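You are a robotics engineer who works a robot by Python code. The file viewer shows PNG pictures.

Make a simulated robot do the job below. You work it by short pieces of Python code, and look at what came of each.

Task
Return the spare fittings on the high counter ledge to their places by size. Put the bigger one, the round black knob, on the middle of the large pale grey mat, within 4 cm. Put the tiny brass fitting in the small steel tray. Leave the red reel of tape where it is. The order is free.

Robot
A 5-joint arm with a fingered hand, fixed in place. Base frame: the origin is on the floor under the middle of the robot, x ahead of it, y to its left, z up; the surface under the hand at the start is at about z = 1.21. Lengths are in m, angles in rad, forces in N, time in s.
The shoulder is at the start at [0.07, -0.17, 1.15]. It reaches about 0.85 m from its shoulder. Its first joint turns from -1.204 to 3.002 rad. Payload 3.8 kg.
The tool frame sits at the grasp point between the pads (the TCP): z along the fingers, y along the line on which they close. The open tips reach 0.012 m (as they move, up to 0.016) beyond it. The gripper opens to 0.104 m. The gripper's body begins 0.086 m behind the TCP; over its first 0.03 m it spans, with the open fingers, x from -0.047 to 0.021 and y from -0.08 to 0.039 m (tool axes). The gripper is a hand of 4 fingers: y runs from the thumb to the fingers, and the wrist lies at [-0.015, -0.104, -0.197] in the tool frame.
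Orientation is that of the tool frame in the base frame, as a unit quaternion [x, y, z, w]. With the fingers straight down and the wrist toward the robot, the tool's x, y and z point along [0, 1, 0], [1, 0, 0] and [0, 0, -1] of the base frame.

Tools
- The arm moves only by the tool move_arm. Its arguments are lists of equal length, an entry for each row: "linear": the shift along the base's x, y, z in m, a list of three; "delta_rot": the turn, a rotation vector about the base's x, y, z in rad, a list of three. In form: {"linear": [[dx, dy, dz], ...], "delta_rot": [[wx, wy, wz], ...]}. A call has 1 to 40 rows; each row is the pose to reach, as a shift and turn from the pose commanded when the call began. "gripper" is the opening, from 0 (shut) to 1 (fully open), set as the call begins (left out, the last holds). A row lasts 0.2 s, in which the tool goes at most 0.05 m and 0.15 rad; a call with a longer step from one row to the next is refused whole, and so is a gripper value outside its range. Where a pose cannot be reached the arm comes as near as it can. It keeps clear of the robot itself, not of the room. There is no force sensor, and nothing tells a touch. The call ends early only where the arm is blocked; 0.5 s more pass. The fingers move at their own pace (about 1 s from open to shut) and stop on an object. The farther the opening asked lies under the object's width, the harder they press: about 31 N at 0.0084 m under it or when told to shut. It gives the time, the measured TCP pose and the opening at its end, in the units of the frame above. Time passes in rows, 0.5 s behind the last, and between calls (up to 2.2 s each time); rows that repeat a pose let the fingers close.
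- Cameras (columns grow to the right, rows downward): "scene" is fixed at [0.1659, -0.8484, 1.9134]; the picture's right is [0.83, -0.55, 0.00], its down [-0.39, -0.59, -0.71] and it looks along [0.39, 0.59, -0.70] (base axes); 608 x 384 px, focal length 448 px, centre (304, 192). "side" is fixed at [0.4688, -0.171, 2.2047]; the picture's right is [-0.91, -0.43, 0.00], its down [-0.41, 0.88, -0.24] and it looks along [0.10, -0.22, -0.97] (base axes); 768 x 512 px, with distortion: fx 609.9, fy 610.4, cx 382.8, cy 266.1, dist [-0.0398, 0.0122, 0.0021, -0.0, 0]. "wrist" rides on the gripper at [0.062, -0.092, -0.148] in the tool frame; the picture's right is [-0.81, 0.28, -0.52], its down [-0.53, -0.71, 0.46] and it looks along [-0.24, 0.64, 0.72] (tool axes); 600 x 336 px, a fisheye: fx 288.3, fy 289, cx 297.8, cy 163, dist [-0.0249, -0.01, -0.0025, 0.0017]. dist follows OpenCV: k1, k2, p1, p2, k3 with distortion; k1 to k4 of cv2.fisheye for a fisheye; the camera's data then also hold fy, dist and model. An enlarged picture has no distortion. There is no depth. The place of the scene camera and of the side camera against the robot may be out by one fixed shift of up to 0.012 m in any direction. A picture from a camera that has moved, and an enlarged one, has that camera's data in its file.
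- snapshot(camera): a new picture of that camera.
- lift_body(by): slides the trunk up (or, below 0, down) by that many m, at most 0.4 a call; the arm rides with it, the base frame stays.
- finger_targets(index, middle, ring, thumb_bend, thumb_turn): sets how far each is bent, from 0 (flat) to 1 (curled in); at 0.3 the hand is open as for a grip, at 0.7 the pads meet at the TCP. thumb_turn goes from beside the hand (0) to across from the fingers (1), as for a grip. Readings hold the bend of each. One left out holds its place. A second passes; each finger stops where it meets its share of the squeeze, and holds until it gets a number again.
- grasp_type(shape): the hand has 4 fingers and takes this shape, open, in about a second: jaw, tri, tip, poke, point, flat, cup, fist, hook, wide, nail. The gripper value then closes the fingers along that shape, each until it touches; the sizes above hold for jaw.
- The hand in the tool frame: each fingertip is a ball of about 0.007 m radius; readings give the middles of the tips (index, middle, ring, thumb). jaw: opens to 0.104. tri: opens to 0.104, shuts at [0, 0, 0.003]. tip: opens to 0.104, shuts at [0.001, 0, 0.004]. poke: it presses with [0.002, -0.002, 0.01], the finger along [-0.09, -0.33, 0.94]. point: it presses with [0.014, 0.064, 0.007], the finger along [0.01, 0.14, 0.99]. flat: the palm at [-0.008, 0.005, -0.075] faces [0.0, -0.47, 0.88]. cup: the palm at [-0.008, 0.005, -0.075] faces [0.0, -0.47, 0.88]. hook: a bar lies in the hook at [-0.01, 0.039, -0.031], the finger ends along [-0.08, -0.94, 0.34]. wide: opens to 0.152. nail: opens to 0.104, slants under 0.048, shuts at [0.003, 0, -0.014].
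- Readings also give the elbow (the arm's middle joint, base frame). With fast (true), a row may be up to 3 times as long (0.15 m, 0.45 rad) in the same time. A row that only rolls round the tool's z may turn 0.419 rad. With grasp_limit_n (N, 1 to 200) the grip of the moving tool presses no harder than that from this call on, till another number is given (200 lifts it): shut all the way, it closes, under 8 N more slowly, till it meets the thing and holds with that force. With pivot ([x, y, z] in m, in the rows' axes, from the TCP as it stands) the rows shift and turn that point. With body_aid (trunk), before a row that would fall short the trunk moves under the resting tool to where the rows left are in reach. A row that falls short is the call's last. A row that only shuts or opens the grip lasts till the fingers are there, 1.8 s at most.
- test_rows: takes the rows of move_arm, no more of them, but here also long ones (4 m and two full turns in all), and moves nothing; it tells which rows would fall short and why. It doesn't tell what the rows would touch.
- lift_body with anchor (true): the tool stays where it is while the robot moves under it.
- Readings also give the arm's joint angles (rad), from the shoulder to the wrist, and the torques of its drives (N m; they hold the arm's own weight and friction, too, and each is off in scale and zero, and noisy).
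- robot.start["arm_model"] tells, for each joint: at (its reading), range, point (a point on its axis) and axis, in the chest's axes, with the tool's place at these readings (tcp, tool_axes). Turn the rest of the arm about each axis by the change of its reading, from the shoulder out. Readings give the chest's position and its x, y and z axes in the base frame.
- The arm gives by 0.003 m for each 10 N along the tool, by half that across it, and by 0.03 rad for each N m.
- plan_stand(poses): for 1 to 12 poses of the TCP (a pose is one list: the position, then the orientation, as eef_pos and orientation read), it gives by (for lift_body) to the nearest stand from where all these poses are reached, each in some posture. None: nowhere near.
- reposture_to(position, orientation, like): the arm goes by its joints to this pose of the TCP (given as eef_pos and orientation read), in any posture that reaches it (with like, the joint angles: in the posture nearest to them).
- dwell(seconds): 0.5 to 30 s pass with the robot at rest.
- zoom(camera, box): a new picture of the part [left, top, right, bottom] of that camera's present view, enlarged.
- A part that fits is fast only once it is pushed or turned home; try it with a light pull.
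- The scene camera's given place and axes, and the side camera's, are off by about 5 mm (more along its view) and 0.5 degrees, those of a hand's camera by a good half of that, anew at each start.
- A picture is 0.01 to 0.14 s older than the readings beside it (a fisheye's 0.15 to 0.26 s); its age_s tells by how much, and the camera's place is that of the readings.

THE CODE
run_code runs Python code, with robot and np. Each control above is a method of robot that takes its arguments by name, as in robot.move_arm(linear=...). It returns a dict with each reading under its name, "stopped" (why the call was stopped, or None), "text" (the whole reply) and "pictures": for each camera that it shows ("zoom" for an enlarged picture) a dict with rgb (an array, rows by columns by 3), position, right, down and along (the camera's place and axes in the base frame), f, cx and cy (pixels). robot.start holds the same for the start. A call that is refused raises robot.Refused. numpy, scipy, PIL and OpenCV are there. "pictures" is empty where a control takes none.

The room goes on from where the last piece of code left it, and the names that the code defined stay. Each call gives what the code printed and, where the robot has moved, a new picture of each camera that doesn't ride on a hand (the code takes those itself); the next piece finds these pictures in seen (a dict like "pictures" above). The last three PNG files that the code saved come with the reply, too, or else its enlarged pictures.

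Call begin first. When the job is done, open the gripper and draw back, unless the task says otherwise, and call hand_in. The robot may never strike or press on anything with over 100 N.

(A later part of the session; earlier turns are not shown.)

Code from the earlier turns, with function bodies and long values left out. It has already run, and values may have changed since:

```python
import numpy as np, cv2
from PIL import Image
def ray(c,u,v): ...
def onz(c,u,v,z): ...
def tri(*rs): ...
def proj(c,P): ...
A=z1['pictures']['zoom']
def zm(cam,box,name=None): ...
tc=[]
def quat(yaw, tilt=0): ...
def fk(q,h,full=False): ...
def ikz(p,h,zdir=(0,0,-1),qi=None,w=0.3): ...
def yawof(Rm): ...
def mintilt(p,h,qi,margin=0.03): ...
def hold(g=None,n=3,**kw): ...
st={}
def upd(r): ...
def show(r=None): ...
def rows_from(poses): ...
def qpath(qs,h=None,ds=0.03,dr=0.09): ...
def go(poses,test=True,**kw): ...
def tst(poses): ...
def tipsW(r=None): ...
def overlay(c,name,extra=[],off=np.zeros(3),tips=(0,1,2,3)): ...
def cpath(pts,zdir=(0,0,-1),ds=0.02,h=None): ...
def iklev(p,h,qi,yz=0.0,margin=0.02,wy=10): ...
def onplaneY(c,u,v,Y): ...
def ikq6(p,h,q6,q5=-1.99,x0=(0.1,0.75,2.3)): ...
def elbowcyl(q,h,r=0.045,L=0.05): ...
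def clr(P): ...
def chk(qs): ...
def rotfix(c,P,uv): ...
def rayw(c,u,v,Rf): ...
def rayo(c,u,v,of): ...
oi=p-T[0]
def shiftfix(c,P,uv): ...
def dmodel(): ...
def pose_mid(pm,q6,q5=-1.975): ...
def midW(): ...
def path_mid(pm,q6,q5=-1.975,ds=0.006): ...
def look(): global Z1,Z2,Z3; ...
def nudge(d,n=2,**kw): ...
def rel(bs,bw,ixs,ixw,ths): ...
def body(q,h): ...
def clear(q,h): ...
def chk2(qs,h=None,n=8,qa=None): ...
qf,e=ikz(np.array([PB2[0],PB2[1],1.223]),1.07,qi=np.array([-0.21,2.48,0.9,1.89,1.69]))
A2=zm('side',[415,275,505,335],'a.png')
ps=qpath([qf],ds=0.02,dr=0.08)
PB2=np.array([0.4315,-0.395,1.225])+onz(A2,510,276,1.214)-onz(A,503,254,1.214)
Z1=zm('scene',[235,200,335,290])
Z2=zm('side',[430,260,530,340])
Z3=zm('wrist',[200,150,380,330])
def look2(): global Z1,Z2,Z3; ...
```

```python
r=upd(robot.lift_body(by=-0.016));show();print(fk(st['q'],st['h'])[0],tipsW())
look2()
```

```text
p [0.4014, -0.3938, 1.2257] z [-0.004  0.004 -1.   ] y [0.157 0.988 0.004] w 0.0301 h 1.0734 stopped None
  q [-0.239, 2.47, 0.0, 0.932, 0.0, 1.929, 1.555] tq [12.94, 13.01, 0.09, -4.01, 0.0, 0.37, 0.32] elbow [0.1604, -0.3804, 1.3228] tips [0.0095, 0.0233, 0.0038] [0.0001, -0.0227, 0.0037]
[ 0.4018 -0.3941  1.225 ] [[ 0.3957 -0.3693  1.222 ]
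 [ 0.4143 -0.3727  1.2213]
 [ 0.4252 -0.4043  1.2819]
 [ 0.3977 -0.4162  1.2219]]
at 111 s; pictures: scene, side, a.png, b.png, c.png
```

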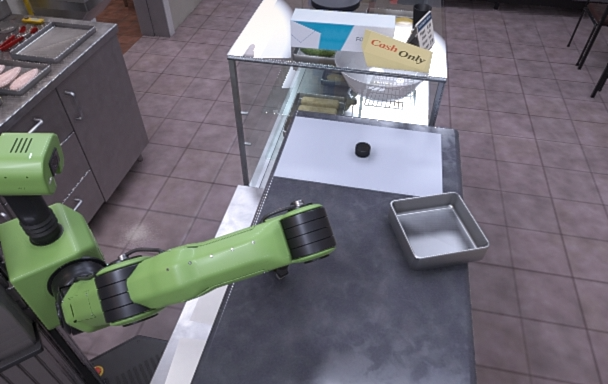

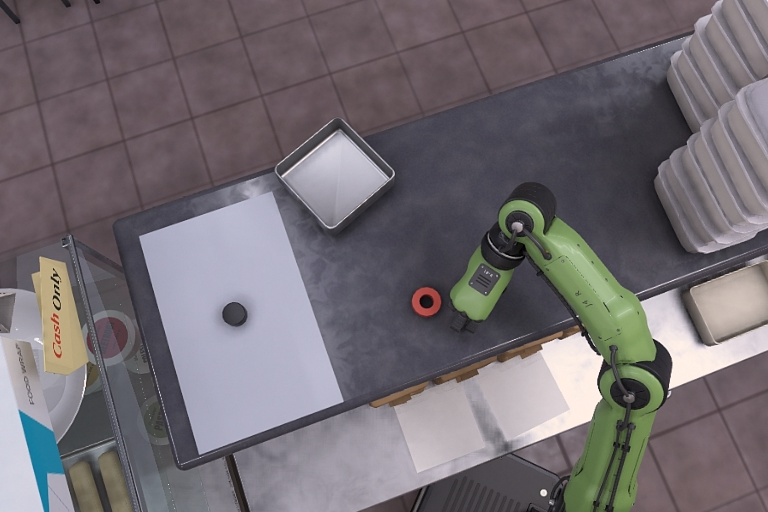

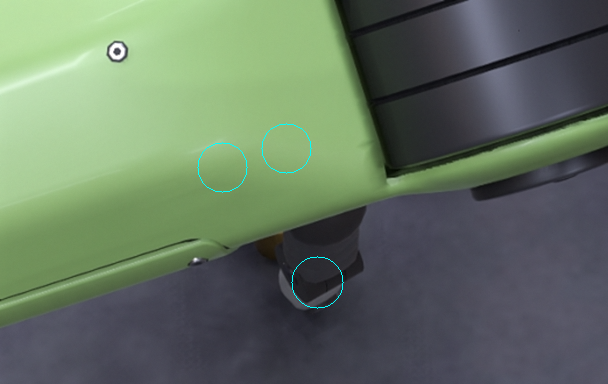

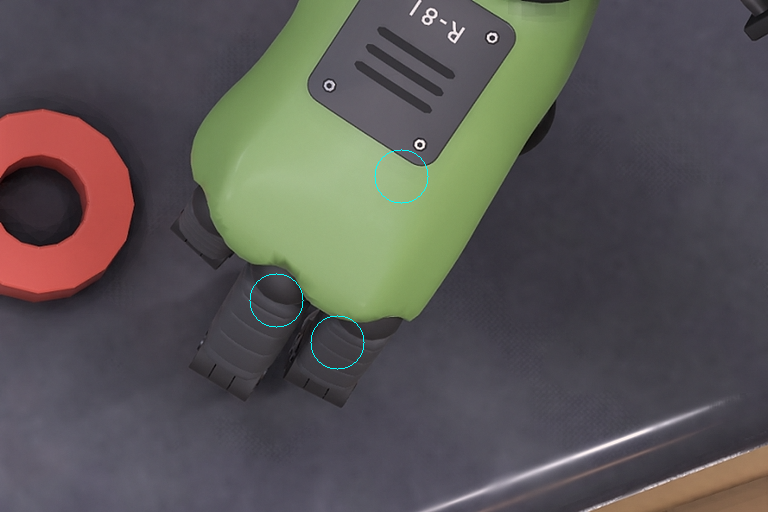

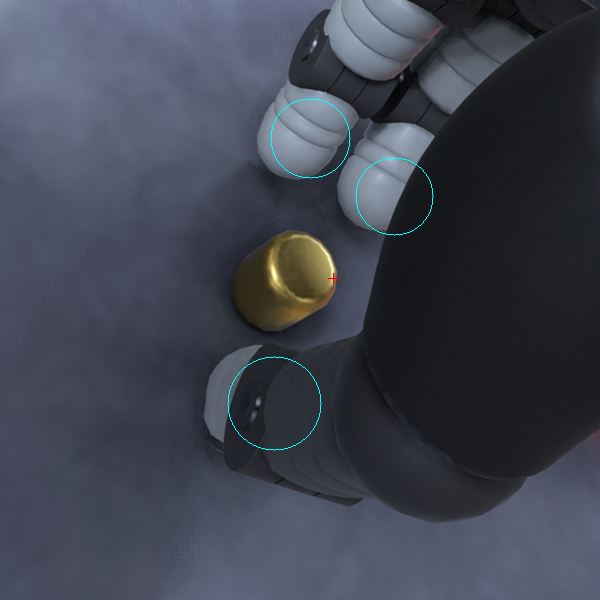

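```python
nudge([-0.0008,-0.001,-0.0013],n=2)
ims=[]
for g in (0.18,0.12,0.08):
    r=upd(hold(g,n=4,grasp_limit_n=4));print(g,r['width'],r['fingertips'],r['eef_pos'],r['joint torques'])
    ims.append(zm('wrist',[250,165,330,255])['rgb'])
Image.fromarray(np.hstack(ims)).save('c.png')
```

```text
p [0.403, -0.3953, 1.2232] z [-0.002  0.    -1.   ] y [ 0.161  0.987 -0.   ] w 0.0301 h 1.0694 stopped None
  q [-0.241, 2.473, 0.0, 0.922, 0.0, 1.934, 1.553] tq [12.04, 12.62, 0.13, -3.96, 0.0, 0.3, 0.34] elbow [0.1612, -0.3778, 1.3217] tips [0.0095, 0.0233, 0.0038] [0.0001, -0.0227, 0.0037]
mid [ 0.4026 -0.3955  1.2196] [0.58, 0.58, 0.95, 0.58, 1.0]
0.18 0.0182 [[0.0096, 0.0157, 0.004], [-0.0088, 0.0169, 0.0032], [-0.025, -0.0068, -0.055], [-0.0004, -0.0171, 0.0029]] [0.403, -0.3953, 1.2231] [12.65, 13.65, 0.26, -3.92, -0.03, 0.34, 0.29]
0.12 0.0115 [[0.0095, 0.0136, 0.0033], [-0.009, 0.0131, 0.0038], [-0.025, -0.0068, -0.055], [0.0002, -0.015, 0.003]] [0.403, -0.3953, 1.2231] [12.51, 13.42, 0.04, -4.33, 0.02, 0.37, 0.36]
0.08 0.0074 [[0.0094, 0.0112, 0.0038], [-0.0095, 0.0108, 0.0027], [-0.0242, -0.0066, -0.06], [0.0003, -0.0124, 0.0026]] [0.403, -0.3953, 1.2231] [12.57, 13.73, 0.12, -4.3, 0.01, 0.38, 0.34]
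at 117 s; pictures: scene, side, c.png
```

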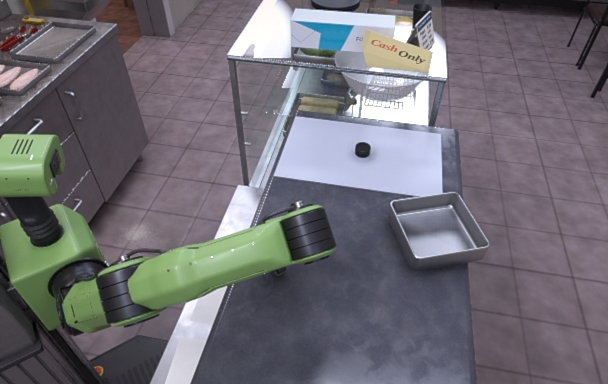

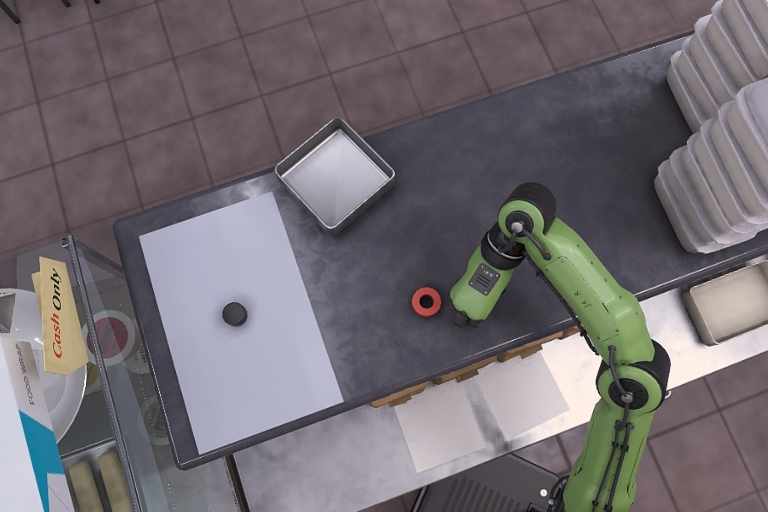

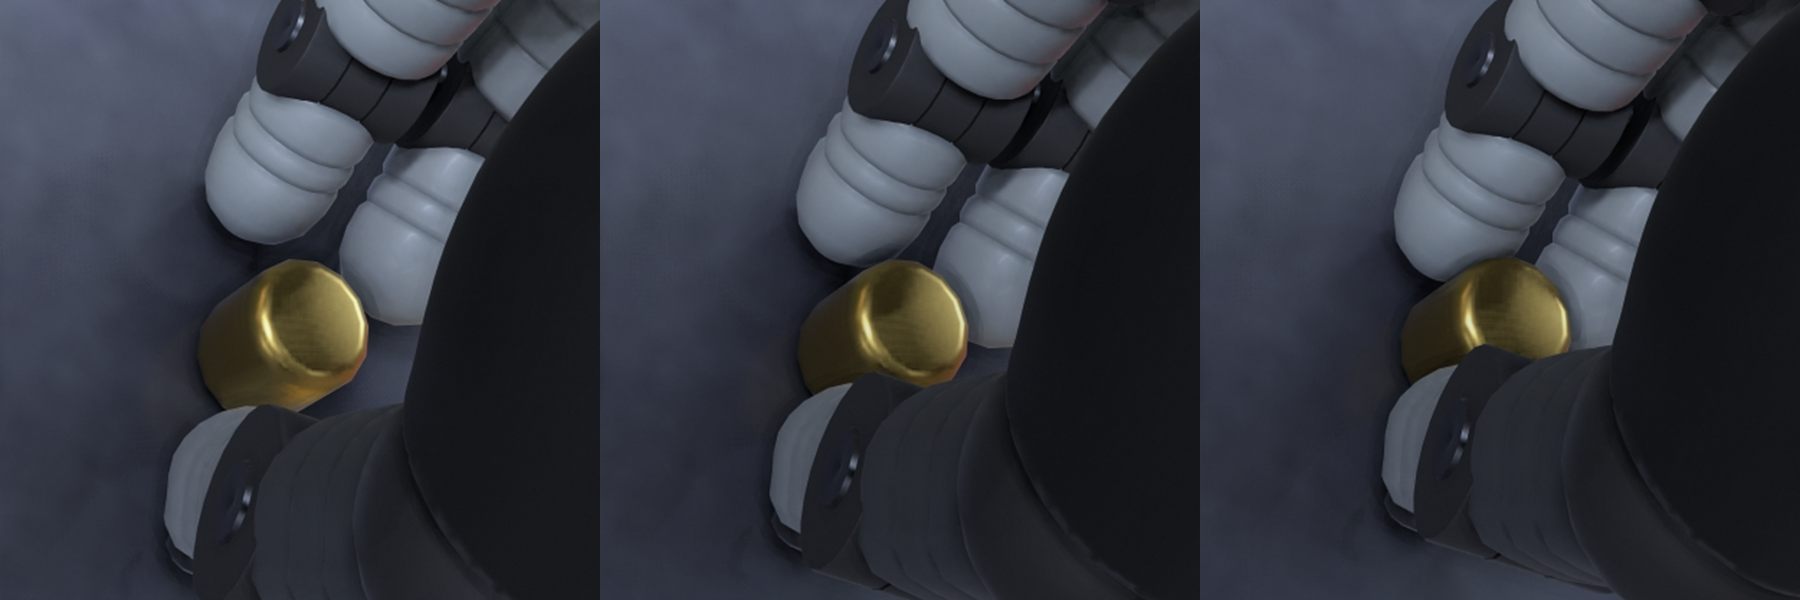

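```python
ims=[]
r=upd(hold(0.04,n=5,grasp_limit_n=4));print(r['width'],r['fingertips'],r['eef_pos'])
ims.append(zm('wrist',[250,165,330,255])['rgb'])
zg=st['p'][2];hg=st['h']
nudge([0,0,0.015],n=4);print(st['r']['fingertips'])
ims.append(zm('wrist',[250,165,330,255])['rgb'])
Image.fromarray(np.hstack(ims)).save('c.png')
Z1=zm('scene',[245,235,315,290],'a.png')
```

```text
0.0079 [[0.0088, 0.0098, 0.0037], [-0.0096, 0.0101, 0.0027], [-0.0248, -0.0047, -0.0626], [0.0001, -0.0105, 0.0017]] [0.4031, -0.3953, 1.223]
p [0.3991, -0.3964, 1.2295] z [-0.002 -0.004 -1.   ] y [ 0.161  0.987 -0.004] w 0.0084 h 1.0694 stopped None
  q [-0.239, 2.478, 0.0, 0.906, 0.0, 1.95, 1.557] tq [13.66, 13.53, 0.1, -4.62, -0.03, 0.42, 0.36] elbow [0.1611, -0.3793, 1.3237] tips [0.0088, 0.0098, 0.0037] [0.0001, -0.0105, 0.0017]
mid [ 0.3987 -0.3967  1.2259] [0.68, 0.68, 1.0, 0.66, 1.0]
[[0.0088, 0.0098, 0.0037], [-0.0096, 0.0101, 0.0027], [-0.0248, -0.0047, -0.0626], [0.0001, -0.0105, 0.0017]]
at 119 s; pictures: scene, side, c.png, a.png
```

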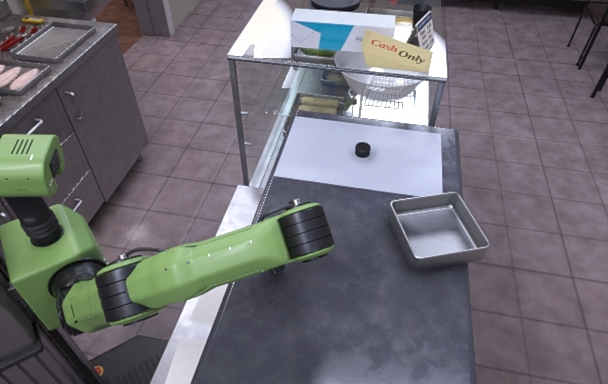

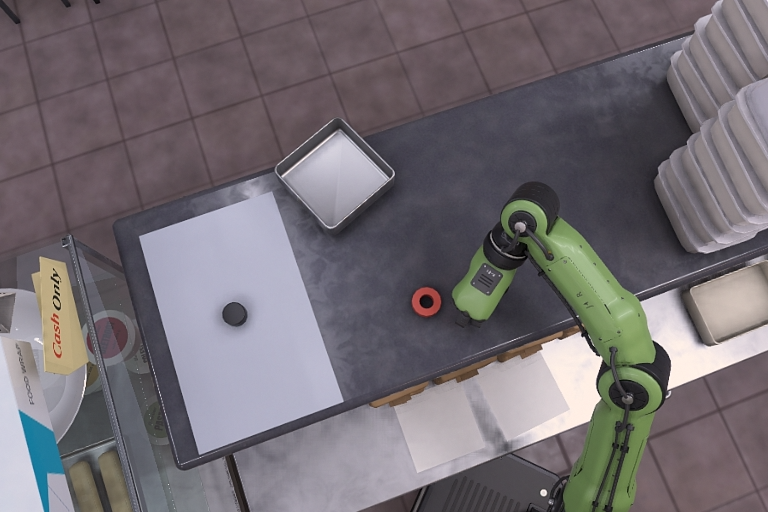

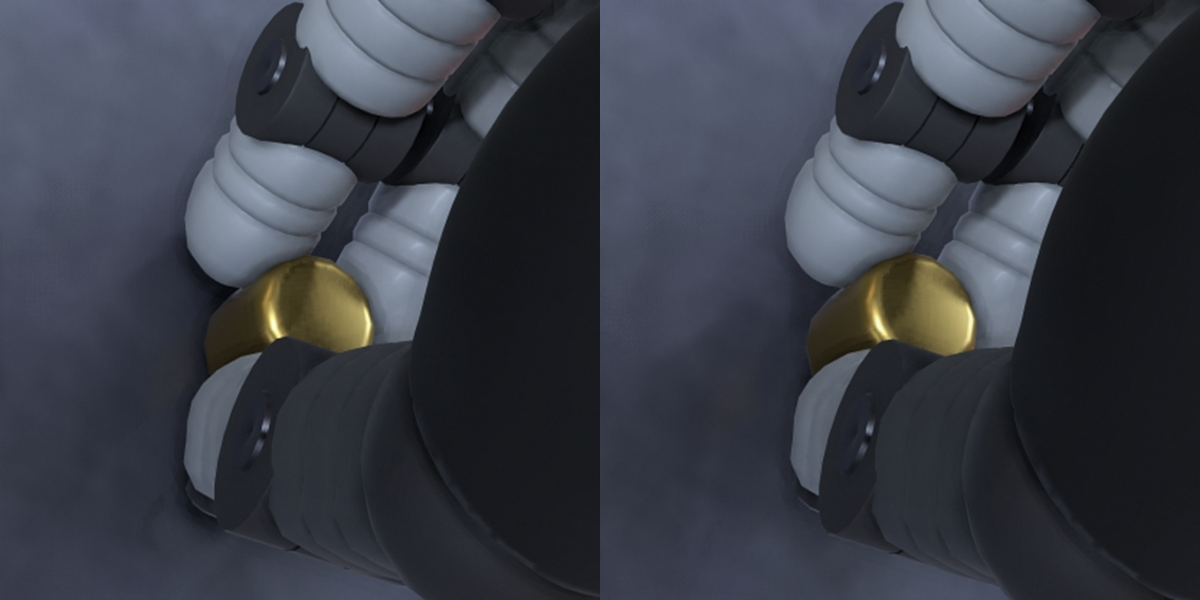

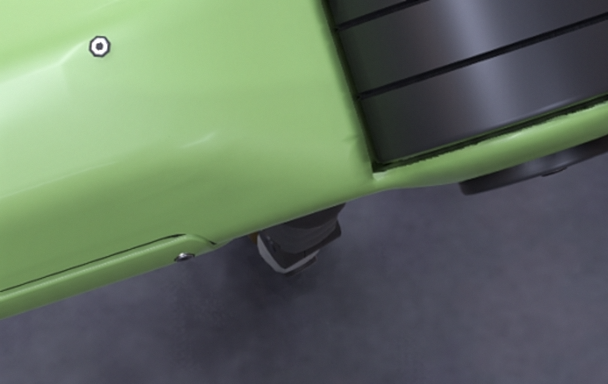

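```python
r=upd(robot.lift_body(by=0.03));show()
zm('wrist',[250,165,330,255],'c.png')
TC=np.mean(tc,0)-np.array([0.0035,-0.001,-0.0125]);print('tray',TC,[ (t-np.array([0.0035,-0.001,-0.0125])).round(3) for t in tc])
def tiltof(Rm): return np.arccos(np.clip(-Rm[2,2],-1,1))
for p in ([0.71,-0.50,1.227],[0.69,-0.49,1.227],[0.695,-0.505,1.227]):
  for h in (1.25,1.28,1.31,1.34,1.37,1.40):
    q,e=mintilt(np.array(p),h,np.array([-0.95,2.5,0.7,0.7,2.6]),0.025);P,Rm,pts=fk(q,h,True)
    print(p,h,q.round(2),round(e,4),'tilt',round(tiltof(Rm),3),'y',Rm[:,1].round(2))
```

```text
p [0.3993, -0.397, 1.2588] z [-0.004  0.    -1.   ] y [ 0.163  0.987 -0.   ] w 0.0083 h 1.1025 stopped None
  q [-0.239, 2.475, 0.0, 0.911, 0.0, 1.946, 1.557] tq [13.51, 14.08, -0.32, -4.09, -0.06, 0.36, 0.37] elbow [0.1615, -0.3774, 1.3528] tips [0.0088, 0.0098, 0.0037] [0.0015, -0.0114, 0.0016]
tray [ 0.7112 -0.5012  1.2556] [array([ 0.804, -0.461,  1.257]), array([ 0.752, -0.595,  1.253]), array([ 0.618, -0.541,  1.254]), array([ 0.671, -0.408,  1.258])]
[0.71, -0.5, 1.227] 1.25 [-0.89  2.54  0.73  0.6   2.75] 0.0002 tilt 0.248 y [ 0.94 -0.24  0.24]
[0.71, -0.5, 1.227] 1.28 [-0.94  2.54  0.74  0.58  2.76] 0.0001 tilt 0.213 y [ 0.95 -0.24  0.2 ]
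[0.71, -0.5, 1.227] 1.31 [-0.98  2.54  0.76  0.54  2.77] 0.0001 tilt 0.186 y [ 0.95 -0.26  0.18]
[0.71, -0.5, 1.227] 1.34 [-1.02  2.54  0.79  0.49  2.79] 0.0001 tilt 0.17 y [ 0.95 -0.28  0.16]
[0.71, -0.5, 1.227] 1.37 [-1.06  2.54  0.82  0.42  2.83] 0.0001 tilt 0.166 y [ 0.94 -0.31  0.16]
[0.71, -0.5, 1.227] 1.4 [-1.1   2.54  0.87  0.33  2.87] 0.0002 tilt 0.177 y [ 0.92 -0.36  0.16]
[0.69, -0.49, 1.227] 1.25 [-0.88  2.54  0.7   0.75  2.66] 0.0001 tilt 0.149 y [ 0.98 -0.13  0.14]
[0.69, -0.49, 1.227] 1.28 [-0.92  2.54  0.72  0.73  2.66] 0.0001 tilt 0.111 y [ 0.99 -0.13  0.11]
[0.69, -0.49, 1.227] 1.31 [-0.97  2.54  0.73  0.7   2.67] 0.0 tilt 0.081 y [ 0.99 -0.14  0.08]
[0.69, -0.49, 1.227] 1.34 [-1.01  2.54  0.76  0.65  2.68] 0.0 tilt 0.06 y [ 0.99 -0.16  0.06]
[0.69, -0.49, 1.227] 1.37 [-1.05  2.54  0.79  0.58  2.7 ] 0.0 tilt 0.049 y [ 0.98 -0.19  0.05]
[0.69, -0.49, 1.227] 1.4 [-1.09  2.54  0.83  0.5   2.74] 0.0 tilt 0.05 y [ 0.97 -0.23  0.05]
[0.695, -0.505, 1.227] 1.25 [-0.93  2.54  0.61  0.77  2.7 ] 0.0001 tilt 0.158 y [ 0.97 -0.18  0.15]
[0.695, -0.505, 1.227] 1.28 [-0.97  2.54  0.62  0.75  2.7 ] 0.0001 tilt 0.12 y [ 0.98 -0.19  0.12]
[0.695, -0.505, 1.227] 1.31 [-1.02  2.54  0.64  0.72  2.71] 0.0001 tilt 0.091 y [ 0.98 -0.2   0.09]
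[0.695, -0.505, 1.227] 1.34 [-1.06  2.54  0.67  0.67  2.73] 0.0 tilt 0.069 y [ 0.97 -0.22  0.07]
[0.695, -0.505, 1.227] 1.37 [-1.1   2.54  0.7   0.61  2.75] 0.0 tilt 0.058 y [ 0.97 -0.24  0.06]
[0.695, -0.505, 1.227] 1.4 [-1.13  2.54  0.76  0.51  2.76] 0.0 tilt 0.063 y [ 0.96 -0.26  0.06]
at 120 s; pictures: scene, side, c.png
```

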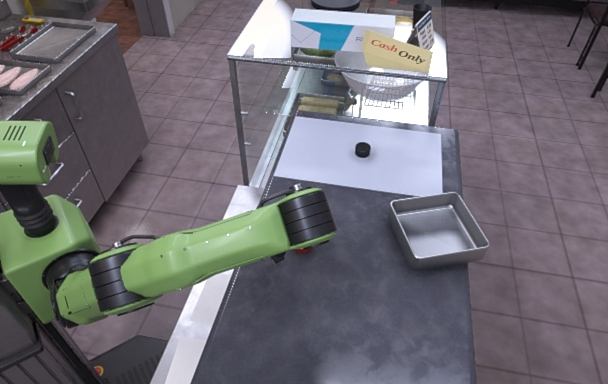

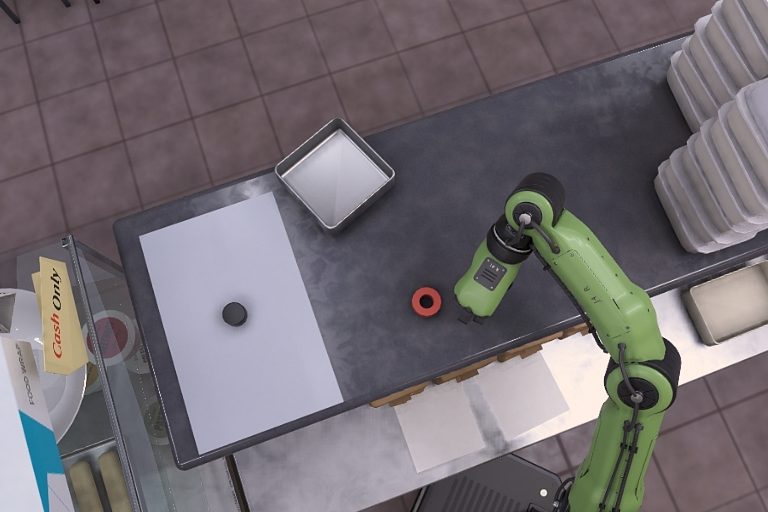

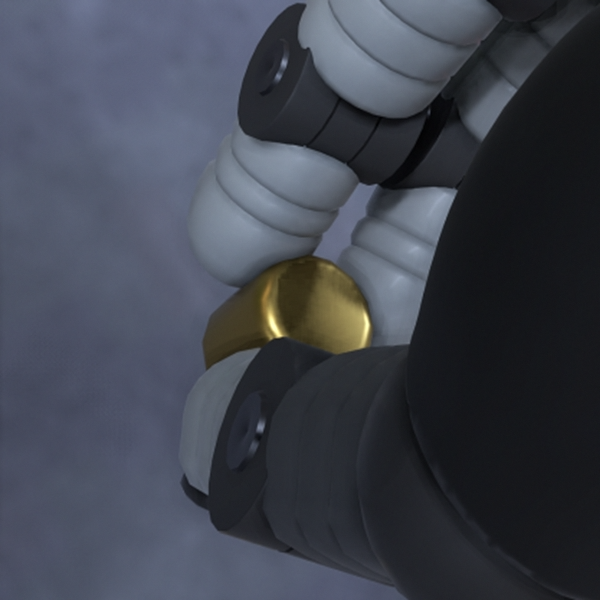

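```python
ims=[]
r=upd(robot.lift_body(by=-0.03));show();ims.append(zm('wrist',[250,165,330,255])['rgb'])
r=upd(robot.dwell(seconds=5));print(r['width'],r['fingertips']);ims.append(zm('wrist',[250,165,330,255])['rgb'])
r=upd(robot.dwell(seconds=15));print(r['width'],r['fingertips']);ims.append(zm('wrist',[250,165,330,255])['rgb'])
Image.fromarray(np.hstack(ims)).save('c.png')
```

```text
p [0.3991, -0.395, 1.2295] z [-0.002  0.    -1.   ] y [ 0.161  0.987 -0.   ] w 0.0072 h 1.0722 stopped None
  q [-0.236, 2.473, 0.0, 0.915, 0.0, 1.944, 1.557] tq [11.82, 13.18, -0.14, -4.29, -0.02, 0.25, 0.3] elbow [0.1604, -0.3797, 1.3238] tips [0.0088, 0.0098, 0.0037] [-0.0006, -0.011, 0.0025]
0.0067 [[0.0088, 0.0098, 0.0037], [-0.0098, 0.0094, 0.0048], [-0.0242, -0.0052, -0.0631], [-0.0006, -0.011, 0.0025]]
0.0054 [[0.0088, 0.0098, 0.0037], [-0.0079, 0.0102, 0.0038], [-0.0253, -0.0051, -0.0625], [0.0011, -0.0108, 0.0036]]
at 141 s; pictures: scene, side, c.png
```

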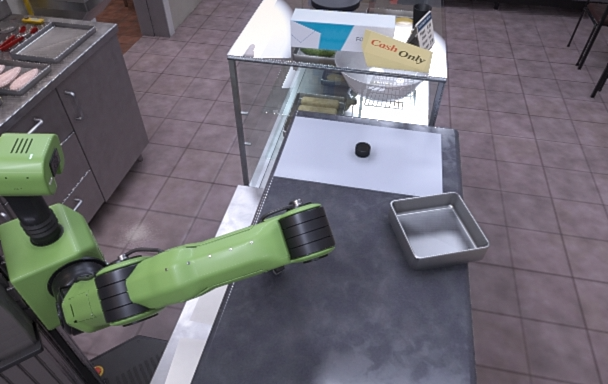

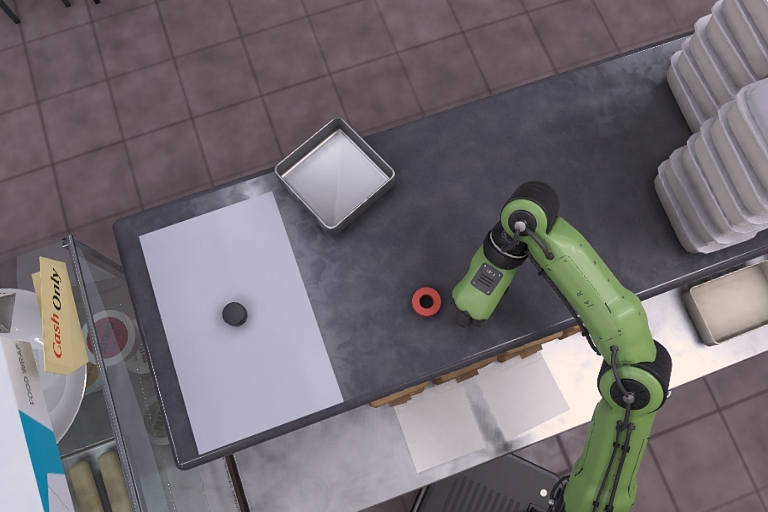

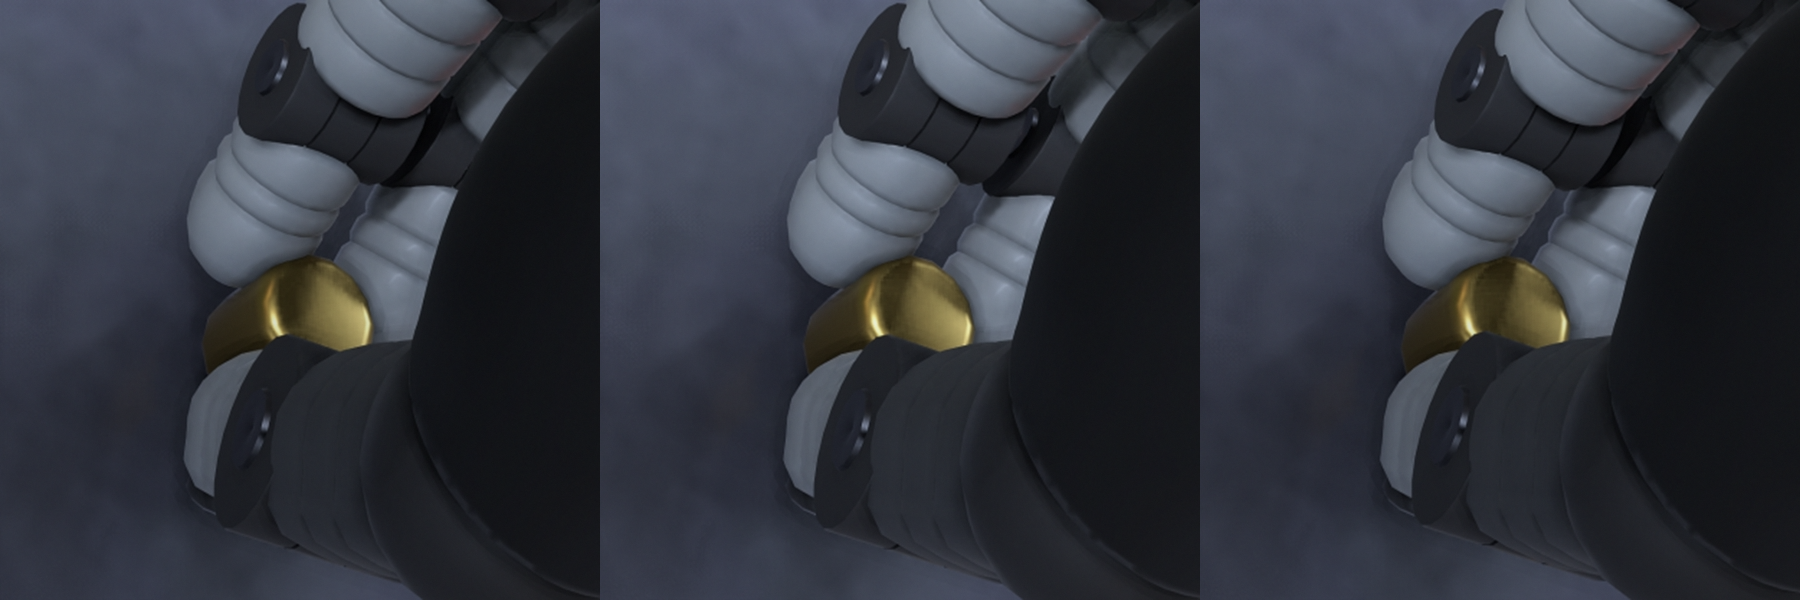

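```python
PD=np.array([0.7085,-0.503,1.226])
qt,e=mintilt(PD,1.34,np.array([-1.0,2.5,0.75,0.55,2.75]),0.02);P,Rm,pts=fk(qt,1.34,True);print(qt,e,tiltof(Rm),Rm)
qa=st['q'].copy()
stages=[]
for t,xy in ((0.25,None),(0.5,None),(0.75,None),(1.0,None)):
    q=qa+(qt-qa)*t
    P,Rm=fk(q,0);hh=1.305-P[2]
    stages.append((q,hh));print(t,q.round(2),'h',round(hh,3),'tcp',(P+[0,0,hh]).round(3),'tilt',round(tiltof(Rm),2),clear(q,hh))
```

```text
[-1.046   2.5456  0.73    0.5487  2.79  ] 9.421432523169536e-05 0.14154509562088521 [[ 0.2693  0.9527  0.141 ]
 [ 0.9622 -0.2724  0.0031]
 [ 0.0413  0.1349 -0.99  ]]
0.25 [-0.44  2.49  0.87  1.6   1.87] h 1.21 tcp [ 0.497 -0.41   1.305] tilt 0.07 [0.216 0.07  0.089 0.376]
0.5 [-0.64  2.51  0.82  1.25  2.17] h 1.279 tcp [ 0.582 -0.434  1.305] tilt 0.07 [0.242 0.07  0.03  0.396]
0.75 [-0.84  2.53  0.78  0.9   2.48] h 1.351 tcp [ 0.654 -0.467  1.305] tilt 0.02 [0.268 0.07  0.023 0.416]
1.0 [-1.05  2.55  0.73  0.55  2.79] h 1.419 tcp [ 0.708 -0.503  1.305] tilt 0.14 [0.291 0.069 0.022 0.432]
at 141 s; pictures: none, as the robot has not moved
```

```python
ims=[]
def stage(q,hh):
    r=upd(robot.lift_body(by=float(hh-st['h'])))
    ps=qpath([q],ds=0.012,dr=0.05);print('min z',min(p[0][2] for p in ps))
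    go(ps+[ps[-1]]);ims.append(zm('wrist',[250,165,330,255])['rgb'])
for q,hh in stages[:2]: stage(q,hh)
Image.fromarray(np.hstack(ims)).save('c.png')
```

```text
min z 1.3054216946110195
p [0.4965, -0.4085, 1.3049] z [-0.064 -0.017 -0.998] y [ 0.59   0.806 -0.052] w 0.0075 h 1.2106 stopped None
  q [-0.44, 2.492, 0.0, 0.867, 0.0, 1.597, 1.866] tq [17.09, 12.41, -0.55, -4.6, -0.04, 0.22, 0.29] elbow [0.213, -0.3733, 1.4418] tips [0.0088, 0.0098, 0.0037] [0.0008, -0.0112, 0.0036]
min z 1.3009064709100122
p [0.582, -0.434, 1.3013] z [-0.075  0.003 -0.997] y [ 0.882  0.467 -0.065] w 0.0082 h 1.2754 stopped None
  q [-0.642, 2.512, 0.0, 0.82, 0.0, 1.251, 2.175] tq [20.52, 11.0, -0.35, -5.3, -0.07, 0.13, 0.29] elbow [0.2586, -0.3712, 1.4782] tips [0.0088, 0.0098, 0.0037] [0.0003, -0.0111, 0.002]
at 150 s; pictures: scene, side, c.png
```

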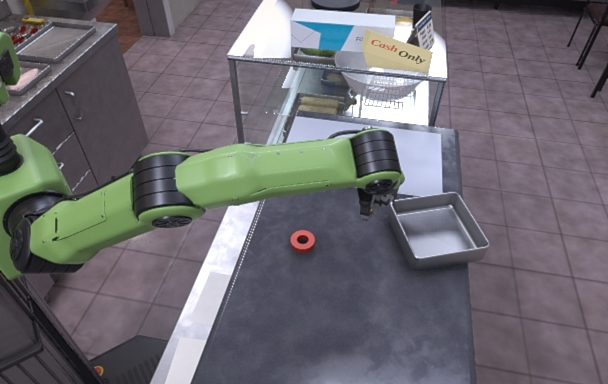

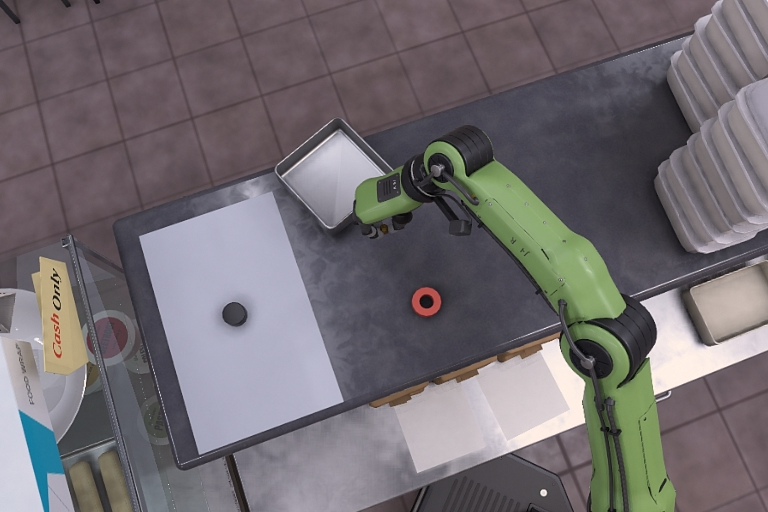

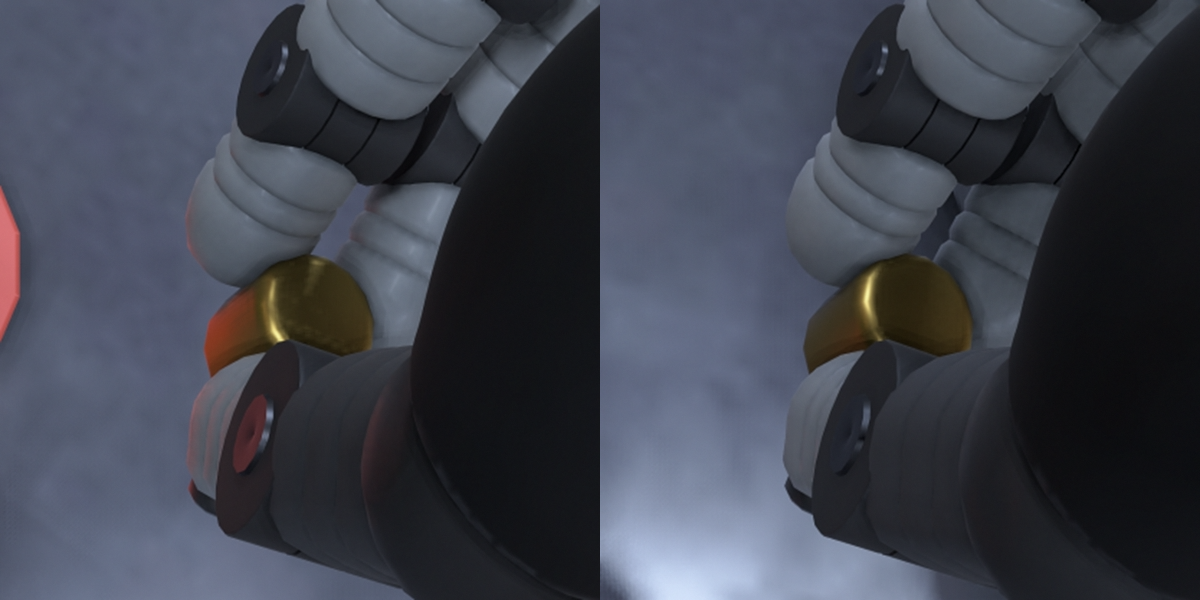

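```python
ims=[]
for q,hh in stages[2:]: stage(q,hh)
Image.fromarray(np.hstack(ims)).save('c.png')
Z1=zm('scene',[370,140,510,275],'a.png');Z2=zm('side',[260,100,420,250],'b.png')
```

```text
min z 1.3089470967060421
p [0.6556, -0.4675, 1.3093] z [-0.002  0.021 -1.   ] y [ 0.998  0.071 -0.001] w 0.0082 h 1.355 stopped None
  q [-0.843, 2.529, 0.0, 0.775, 0.0, 0.899, 2.485] tq [22.14, 10.18, 0.26, -6.08, -0.01, -0.14, 0.33] elbow [0.2982, -0.3659, 1.5201] tips [0.0088, 0.0098, 0.0037] [0.0003, -0.0111, 0.002]
min z 1.3014943357773023
p [0.7083, -0.5051, 1.3027] z [ 0.14   0.003 -0.99 ] y [ 0.953 -0.271  0.134] w 0.0082 h 1.4155 stopped None
  q [-1.047, 2.546, 0.0, 0.723, 0.0, 0.555, 2.789] tq [25.71, 7.23, 0.02, -6.3, -0.01, -0.3, 0.29] elbow [0.3306, -0.3618, 1.53] tips [0.0088, 0.0098, 0.0037] [0.0012, -0.0111, 0.0018]
at 158 s; pictures: scene, side, c.png, a.png, b.png
```

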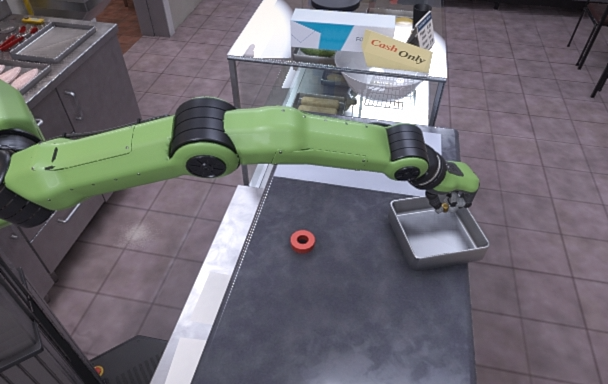

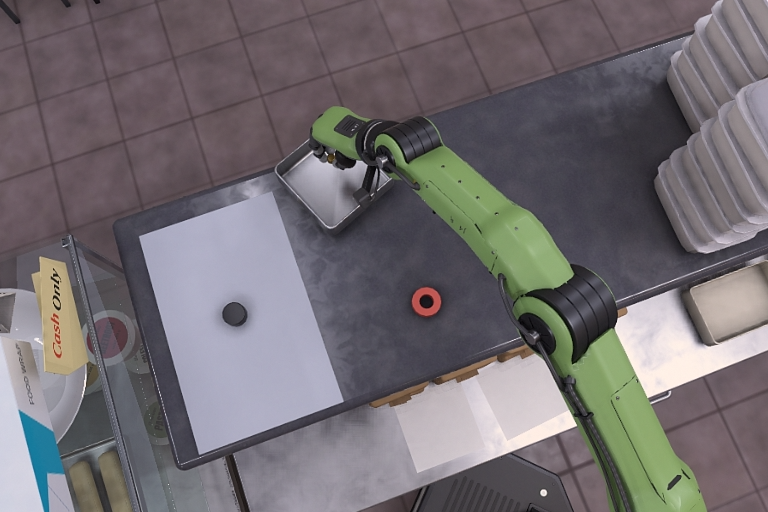

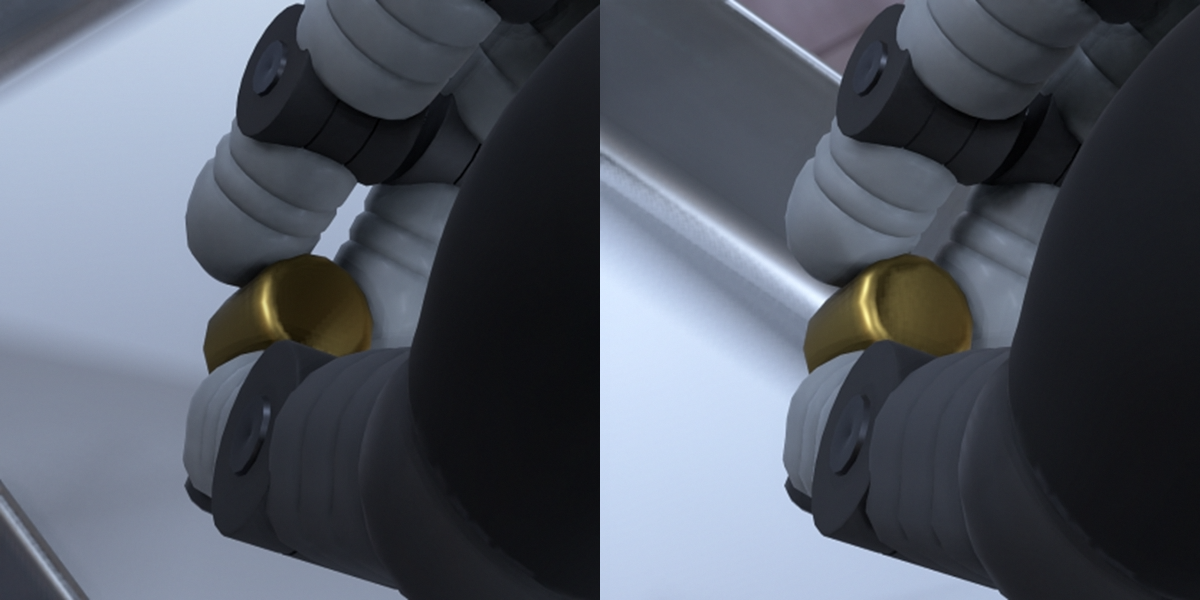

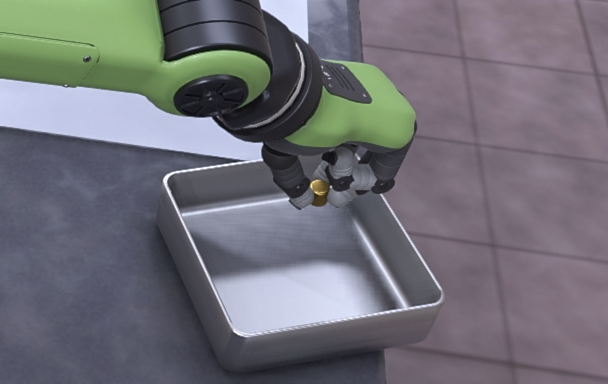

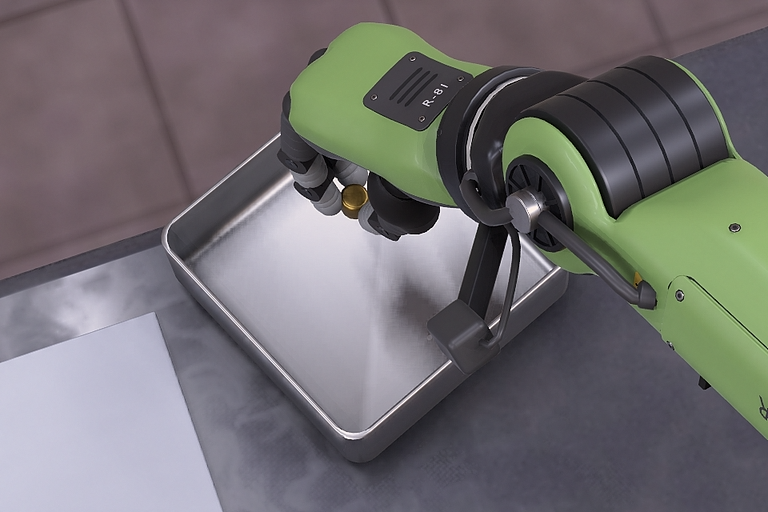

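```python
r=upd(robot.lift_body(by=-0.05));show()
r=upd(robot.lift_body(by=-0.015));show()
Z1=zm('scene',[385,180,495,270],'a.png');Z2=zm('side',[270,110,410,240],'b.png');zm('wrist',[200,130,380,330],'c.png')
```

```text
p [0.7093, -0.5031, 1.2527] z [ 0.14  0.   -0.99] y [ 0.952 -0.274  0.134] w 0.0082 h 1.3676 stopped None
  q [-1.049, 2.546, 0.0, 0.728, 0.0, 0.55, 2.789] tq [24.43, 7.9, -0.22, -6.34, -0.01, -0.4, 0.27] elbow [0.3291, -0.3628, 1.4832] tips [0.0088, 0.0098, 0.0037] [0.0012, -0.0111, 0.0018]
p [0.708, -0.5042, 1.237] z [ 0.14  0.   -0.99] y [ 0.952 -0.274  0.134] w 0.0082 h 1.3527 stopped None
  q [-1.049, 2.546, 0.0, 0.73, 0.0, 0.548, 2.789] tq [25.15, 6.98, -0.13, -6.12, 0.01, -0.37, 0.28] elbow [0.3266, -0.3598, 1.4671] tips [0.0088, 0.0098, 0.0037] [0.0012, -0.0111, 0.0018]
at 160 s; pictures: scene, side, a.png, b.png, c.png
```

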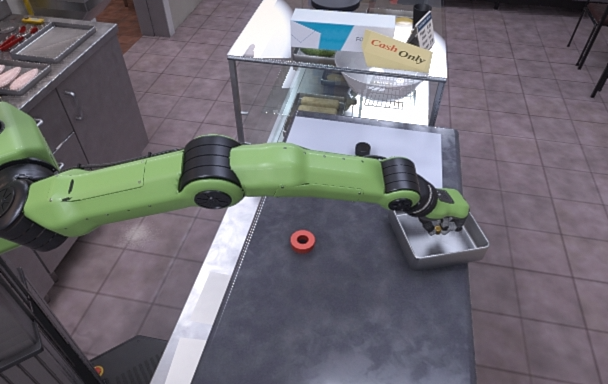

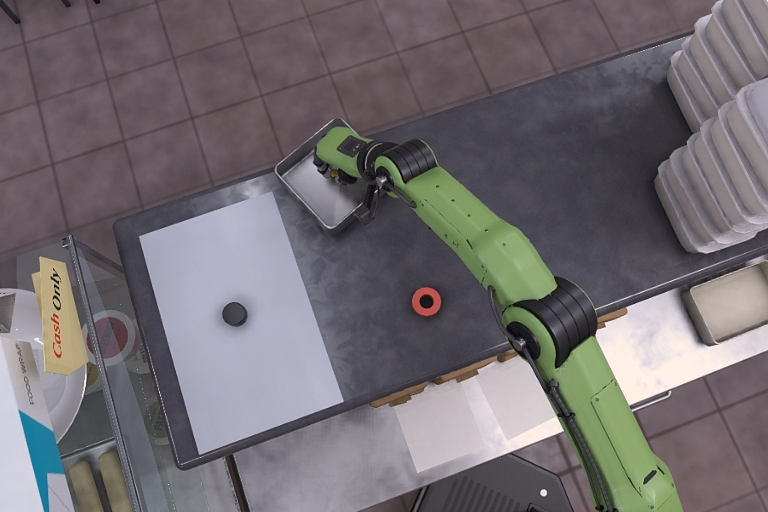

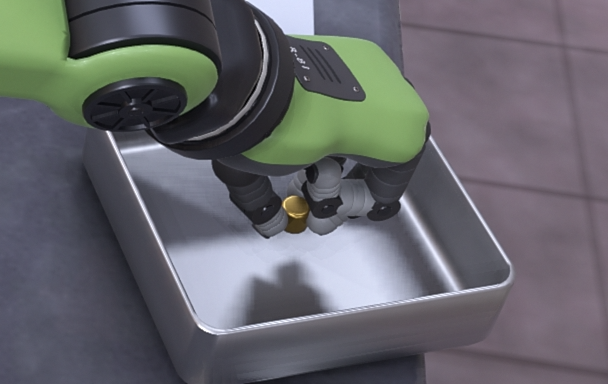

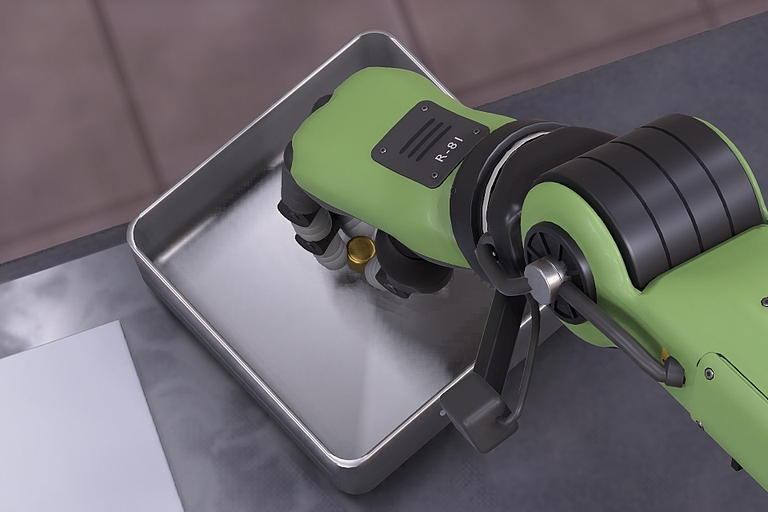

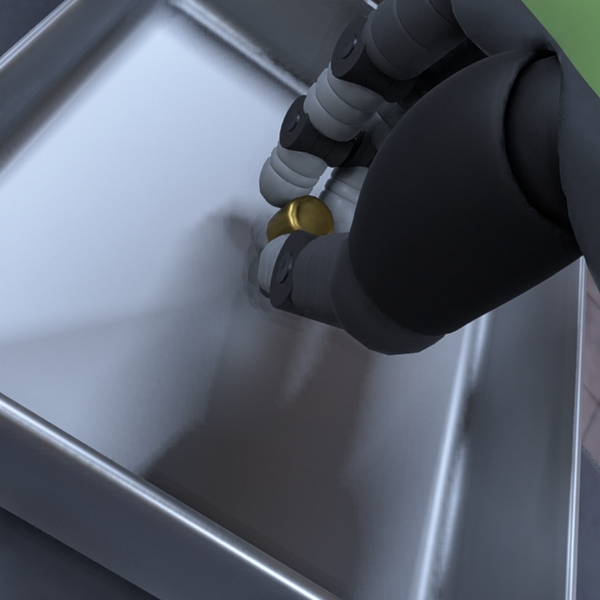

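```python
r=upd(robot.lift_body(by=-0.005));show()
for i in range(6):
    r=upd(robot.lift_body(by=-0.0015));print(r['eef_pos'],r['chest position'][2],r['joint torques'],r['fingertips'][3])
    t=r['joint torques']
    if t[0]<23.3 or t[3]>-5.4 or r['eef_pos'][2]<1.2255: break
Z1=zm('scene',[415,210,465,250],'a.png');zm('wrist',[250,165,330,255],'c.png')
```

```text
p [0.7085, -0.5029, 1.2337] z [ 0.14  0.   -0.99] y [ 0.952 -0.274  0.134] w 0.0082 h 1.3489 stopped None
  q [-1.051, 2.546, 0.0, 0.73, 0.0, 0.545, 2.789] tq [24.1, 7.42, 0.04, -6.79, -0.01, -0.25, 0.33] elbow [0.3269, -0.3637, 1.4637] tips [0.0088, 0.0098, 0.0037] [0.0012, -0.0111, 0.0018]
[0.7085, -0.5041, 1.2318] 1.3489 [24.81, 7.26, 0.46, -6.39, -0.05, -0.35, 0.36] [0.0012, -0.0111, 0.0018]
[0.7073, -0.5055, 1.2294] 1.3458 [24.52, 8.34, -0.09, -6.21, -0.03, -0.38, 0.26] [0.0012, -0.0111, 0.0018]
[0.7094, -0.5034, 1.2284] 1.3458 [24.84, 8.29, 0.23, -6.56, -0.04, -0.39, 0.36] [0.0012, -0.0111, 0.0018]
[0.7087, -0.5029, 1.228] 1.3416 [23.47, 7.6, 0.03, -5.91, 0.0, -0.19, 0.33] [0.0012, -0.0111, 0.0018]
[0.7086, -0.503, 1.2278] 1.3418 [21.86, 6.95, 0.21, -5.72, -0.04, -0.03, 0.24] [0.0012, -0.0111, 0.0018]
at 164 s; pictures: scene, side, a.png, c.png
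```

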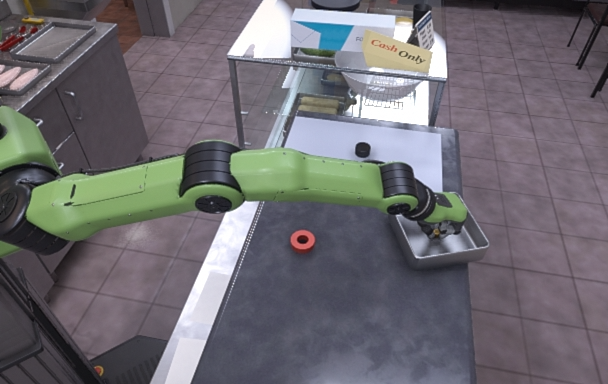

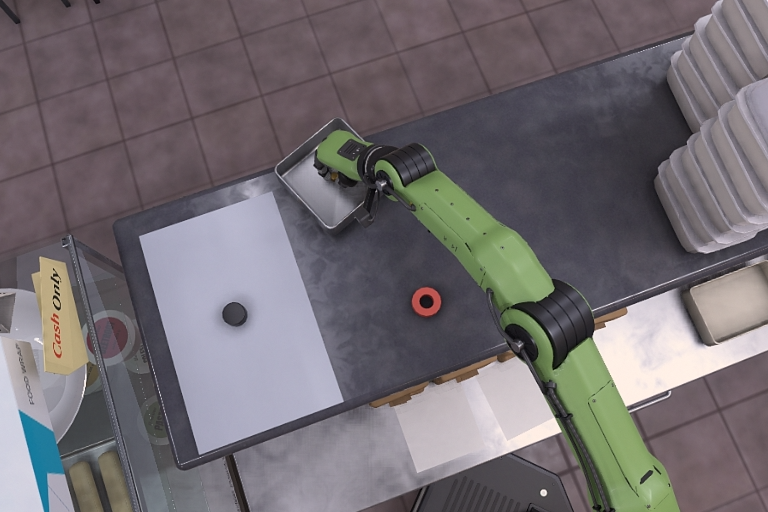

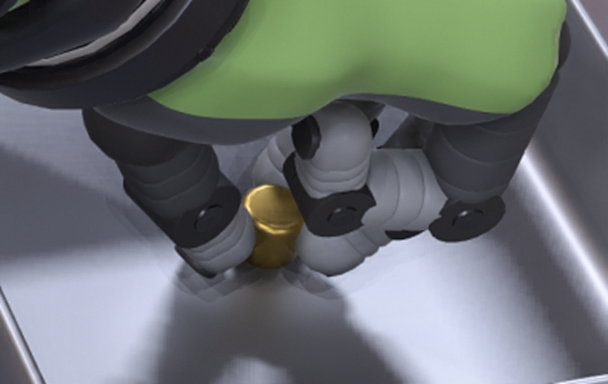

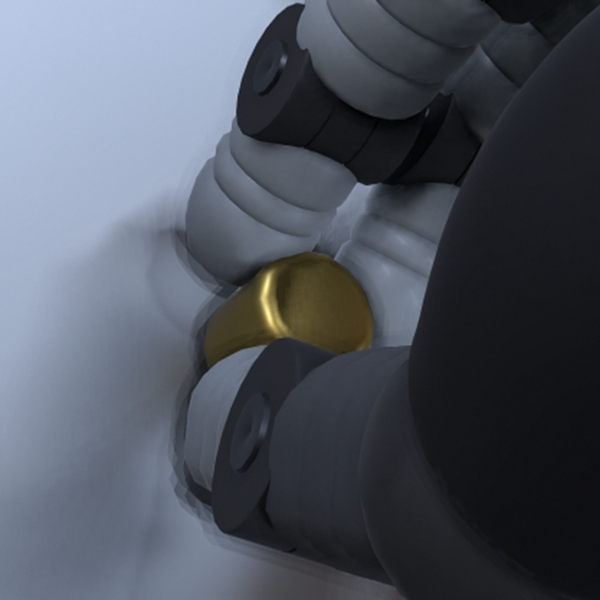

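```python
r=upd(robot.lift_body(by=0.0015));print(r['eef_pos'],r['joint torques'])
r=upd(hold(0.14,n=3));print(r['width'],r['eef_pos'],r['joint torques'])
r=upd(hold(0.28,n=3));print(r['width'],r['eef_pos'],r['joint torques'])
zm('wrist',[250,165,330,255],'c.png')
r=upd(robot.lift_body(by=0.025));show()
r=upd(robot.lift_body(by=0.095));show()
Z1=zm('scene',[385,180,495,270],'a.png');Z2=zm('side',[270,110,410,240],'b.png')
```

```text
[0.7086, -0.5032, 1.2278] [22.91, 6.89, 0.02, -5.1, -0.03, -0.03, 0.21]
0.0129 [0.7086, -0.5033, 1.2278] [22.21, 7.19, 0.16, -4.99, -0.04, 0.15, 0.22]
0.0322 [0.7087, -0.5039, 1.2296] [19.68, 6.44, -0.48, -4.05, 0.0, 0.05, 0.22]
p [0.7092, -0.5039, 1.2499] z [ 0.139  0.005 -0.99 ] y [ 0.953 -0.274  0.132] w 0.0283 h 1.3649 stopped None
  q [-1.047, 2.545, 0.0, 0.724, 0.0, 0.555, 2.789] tq [25.66, 7.74, 0.18, -6.55, -0.03, -0.25, 0.33] elbow [0.3262, -0.359, 1.4775] tips [0.0086, 0.0215, 0.0036] [0.0002, -0.023, 0.003]
p [0.7089, -0.5032, 1.3448] z [ 0.14   0.004 -0.99 ] y [ 0.954 -0.27   0.134] w 0.0283 h 1.4597 stopped None
  q [-1.047, 2.545, 0.0, 0.73, 0.0, 0.55, 2.789] tq [25.36, 8.69, -0.02, -6.88, -0.05, -0.27, 0.38] elbow [0.3284, -0.3573, 1.5737] tips [0.0086, 0.0215, 0.0036] [0.0002, -0.023, 0.003]
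at 170 s; pictures: scene, side, c.png, a.png, b.png
```

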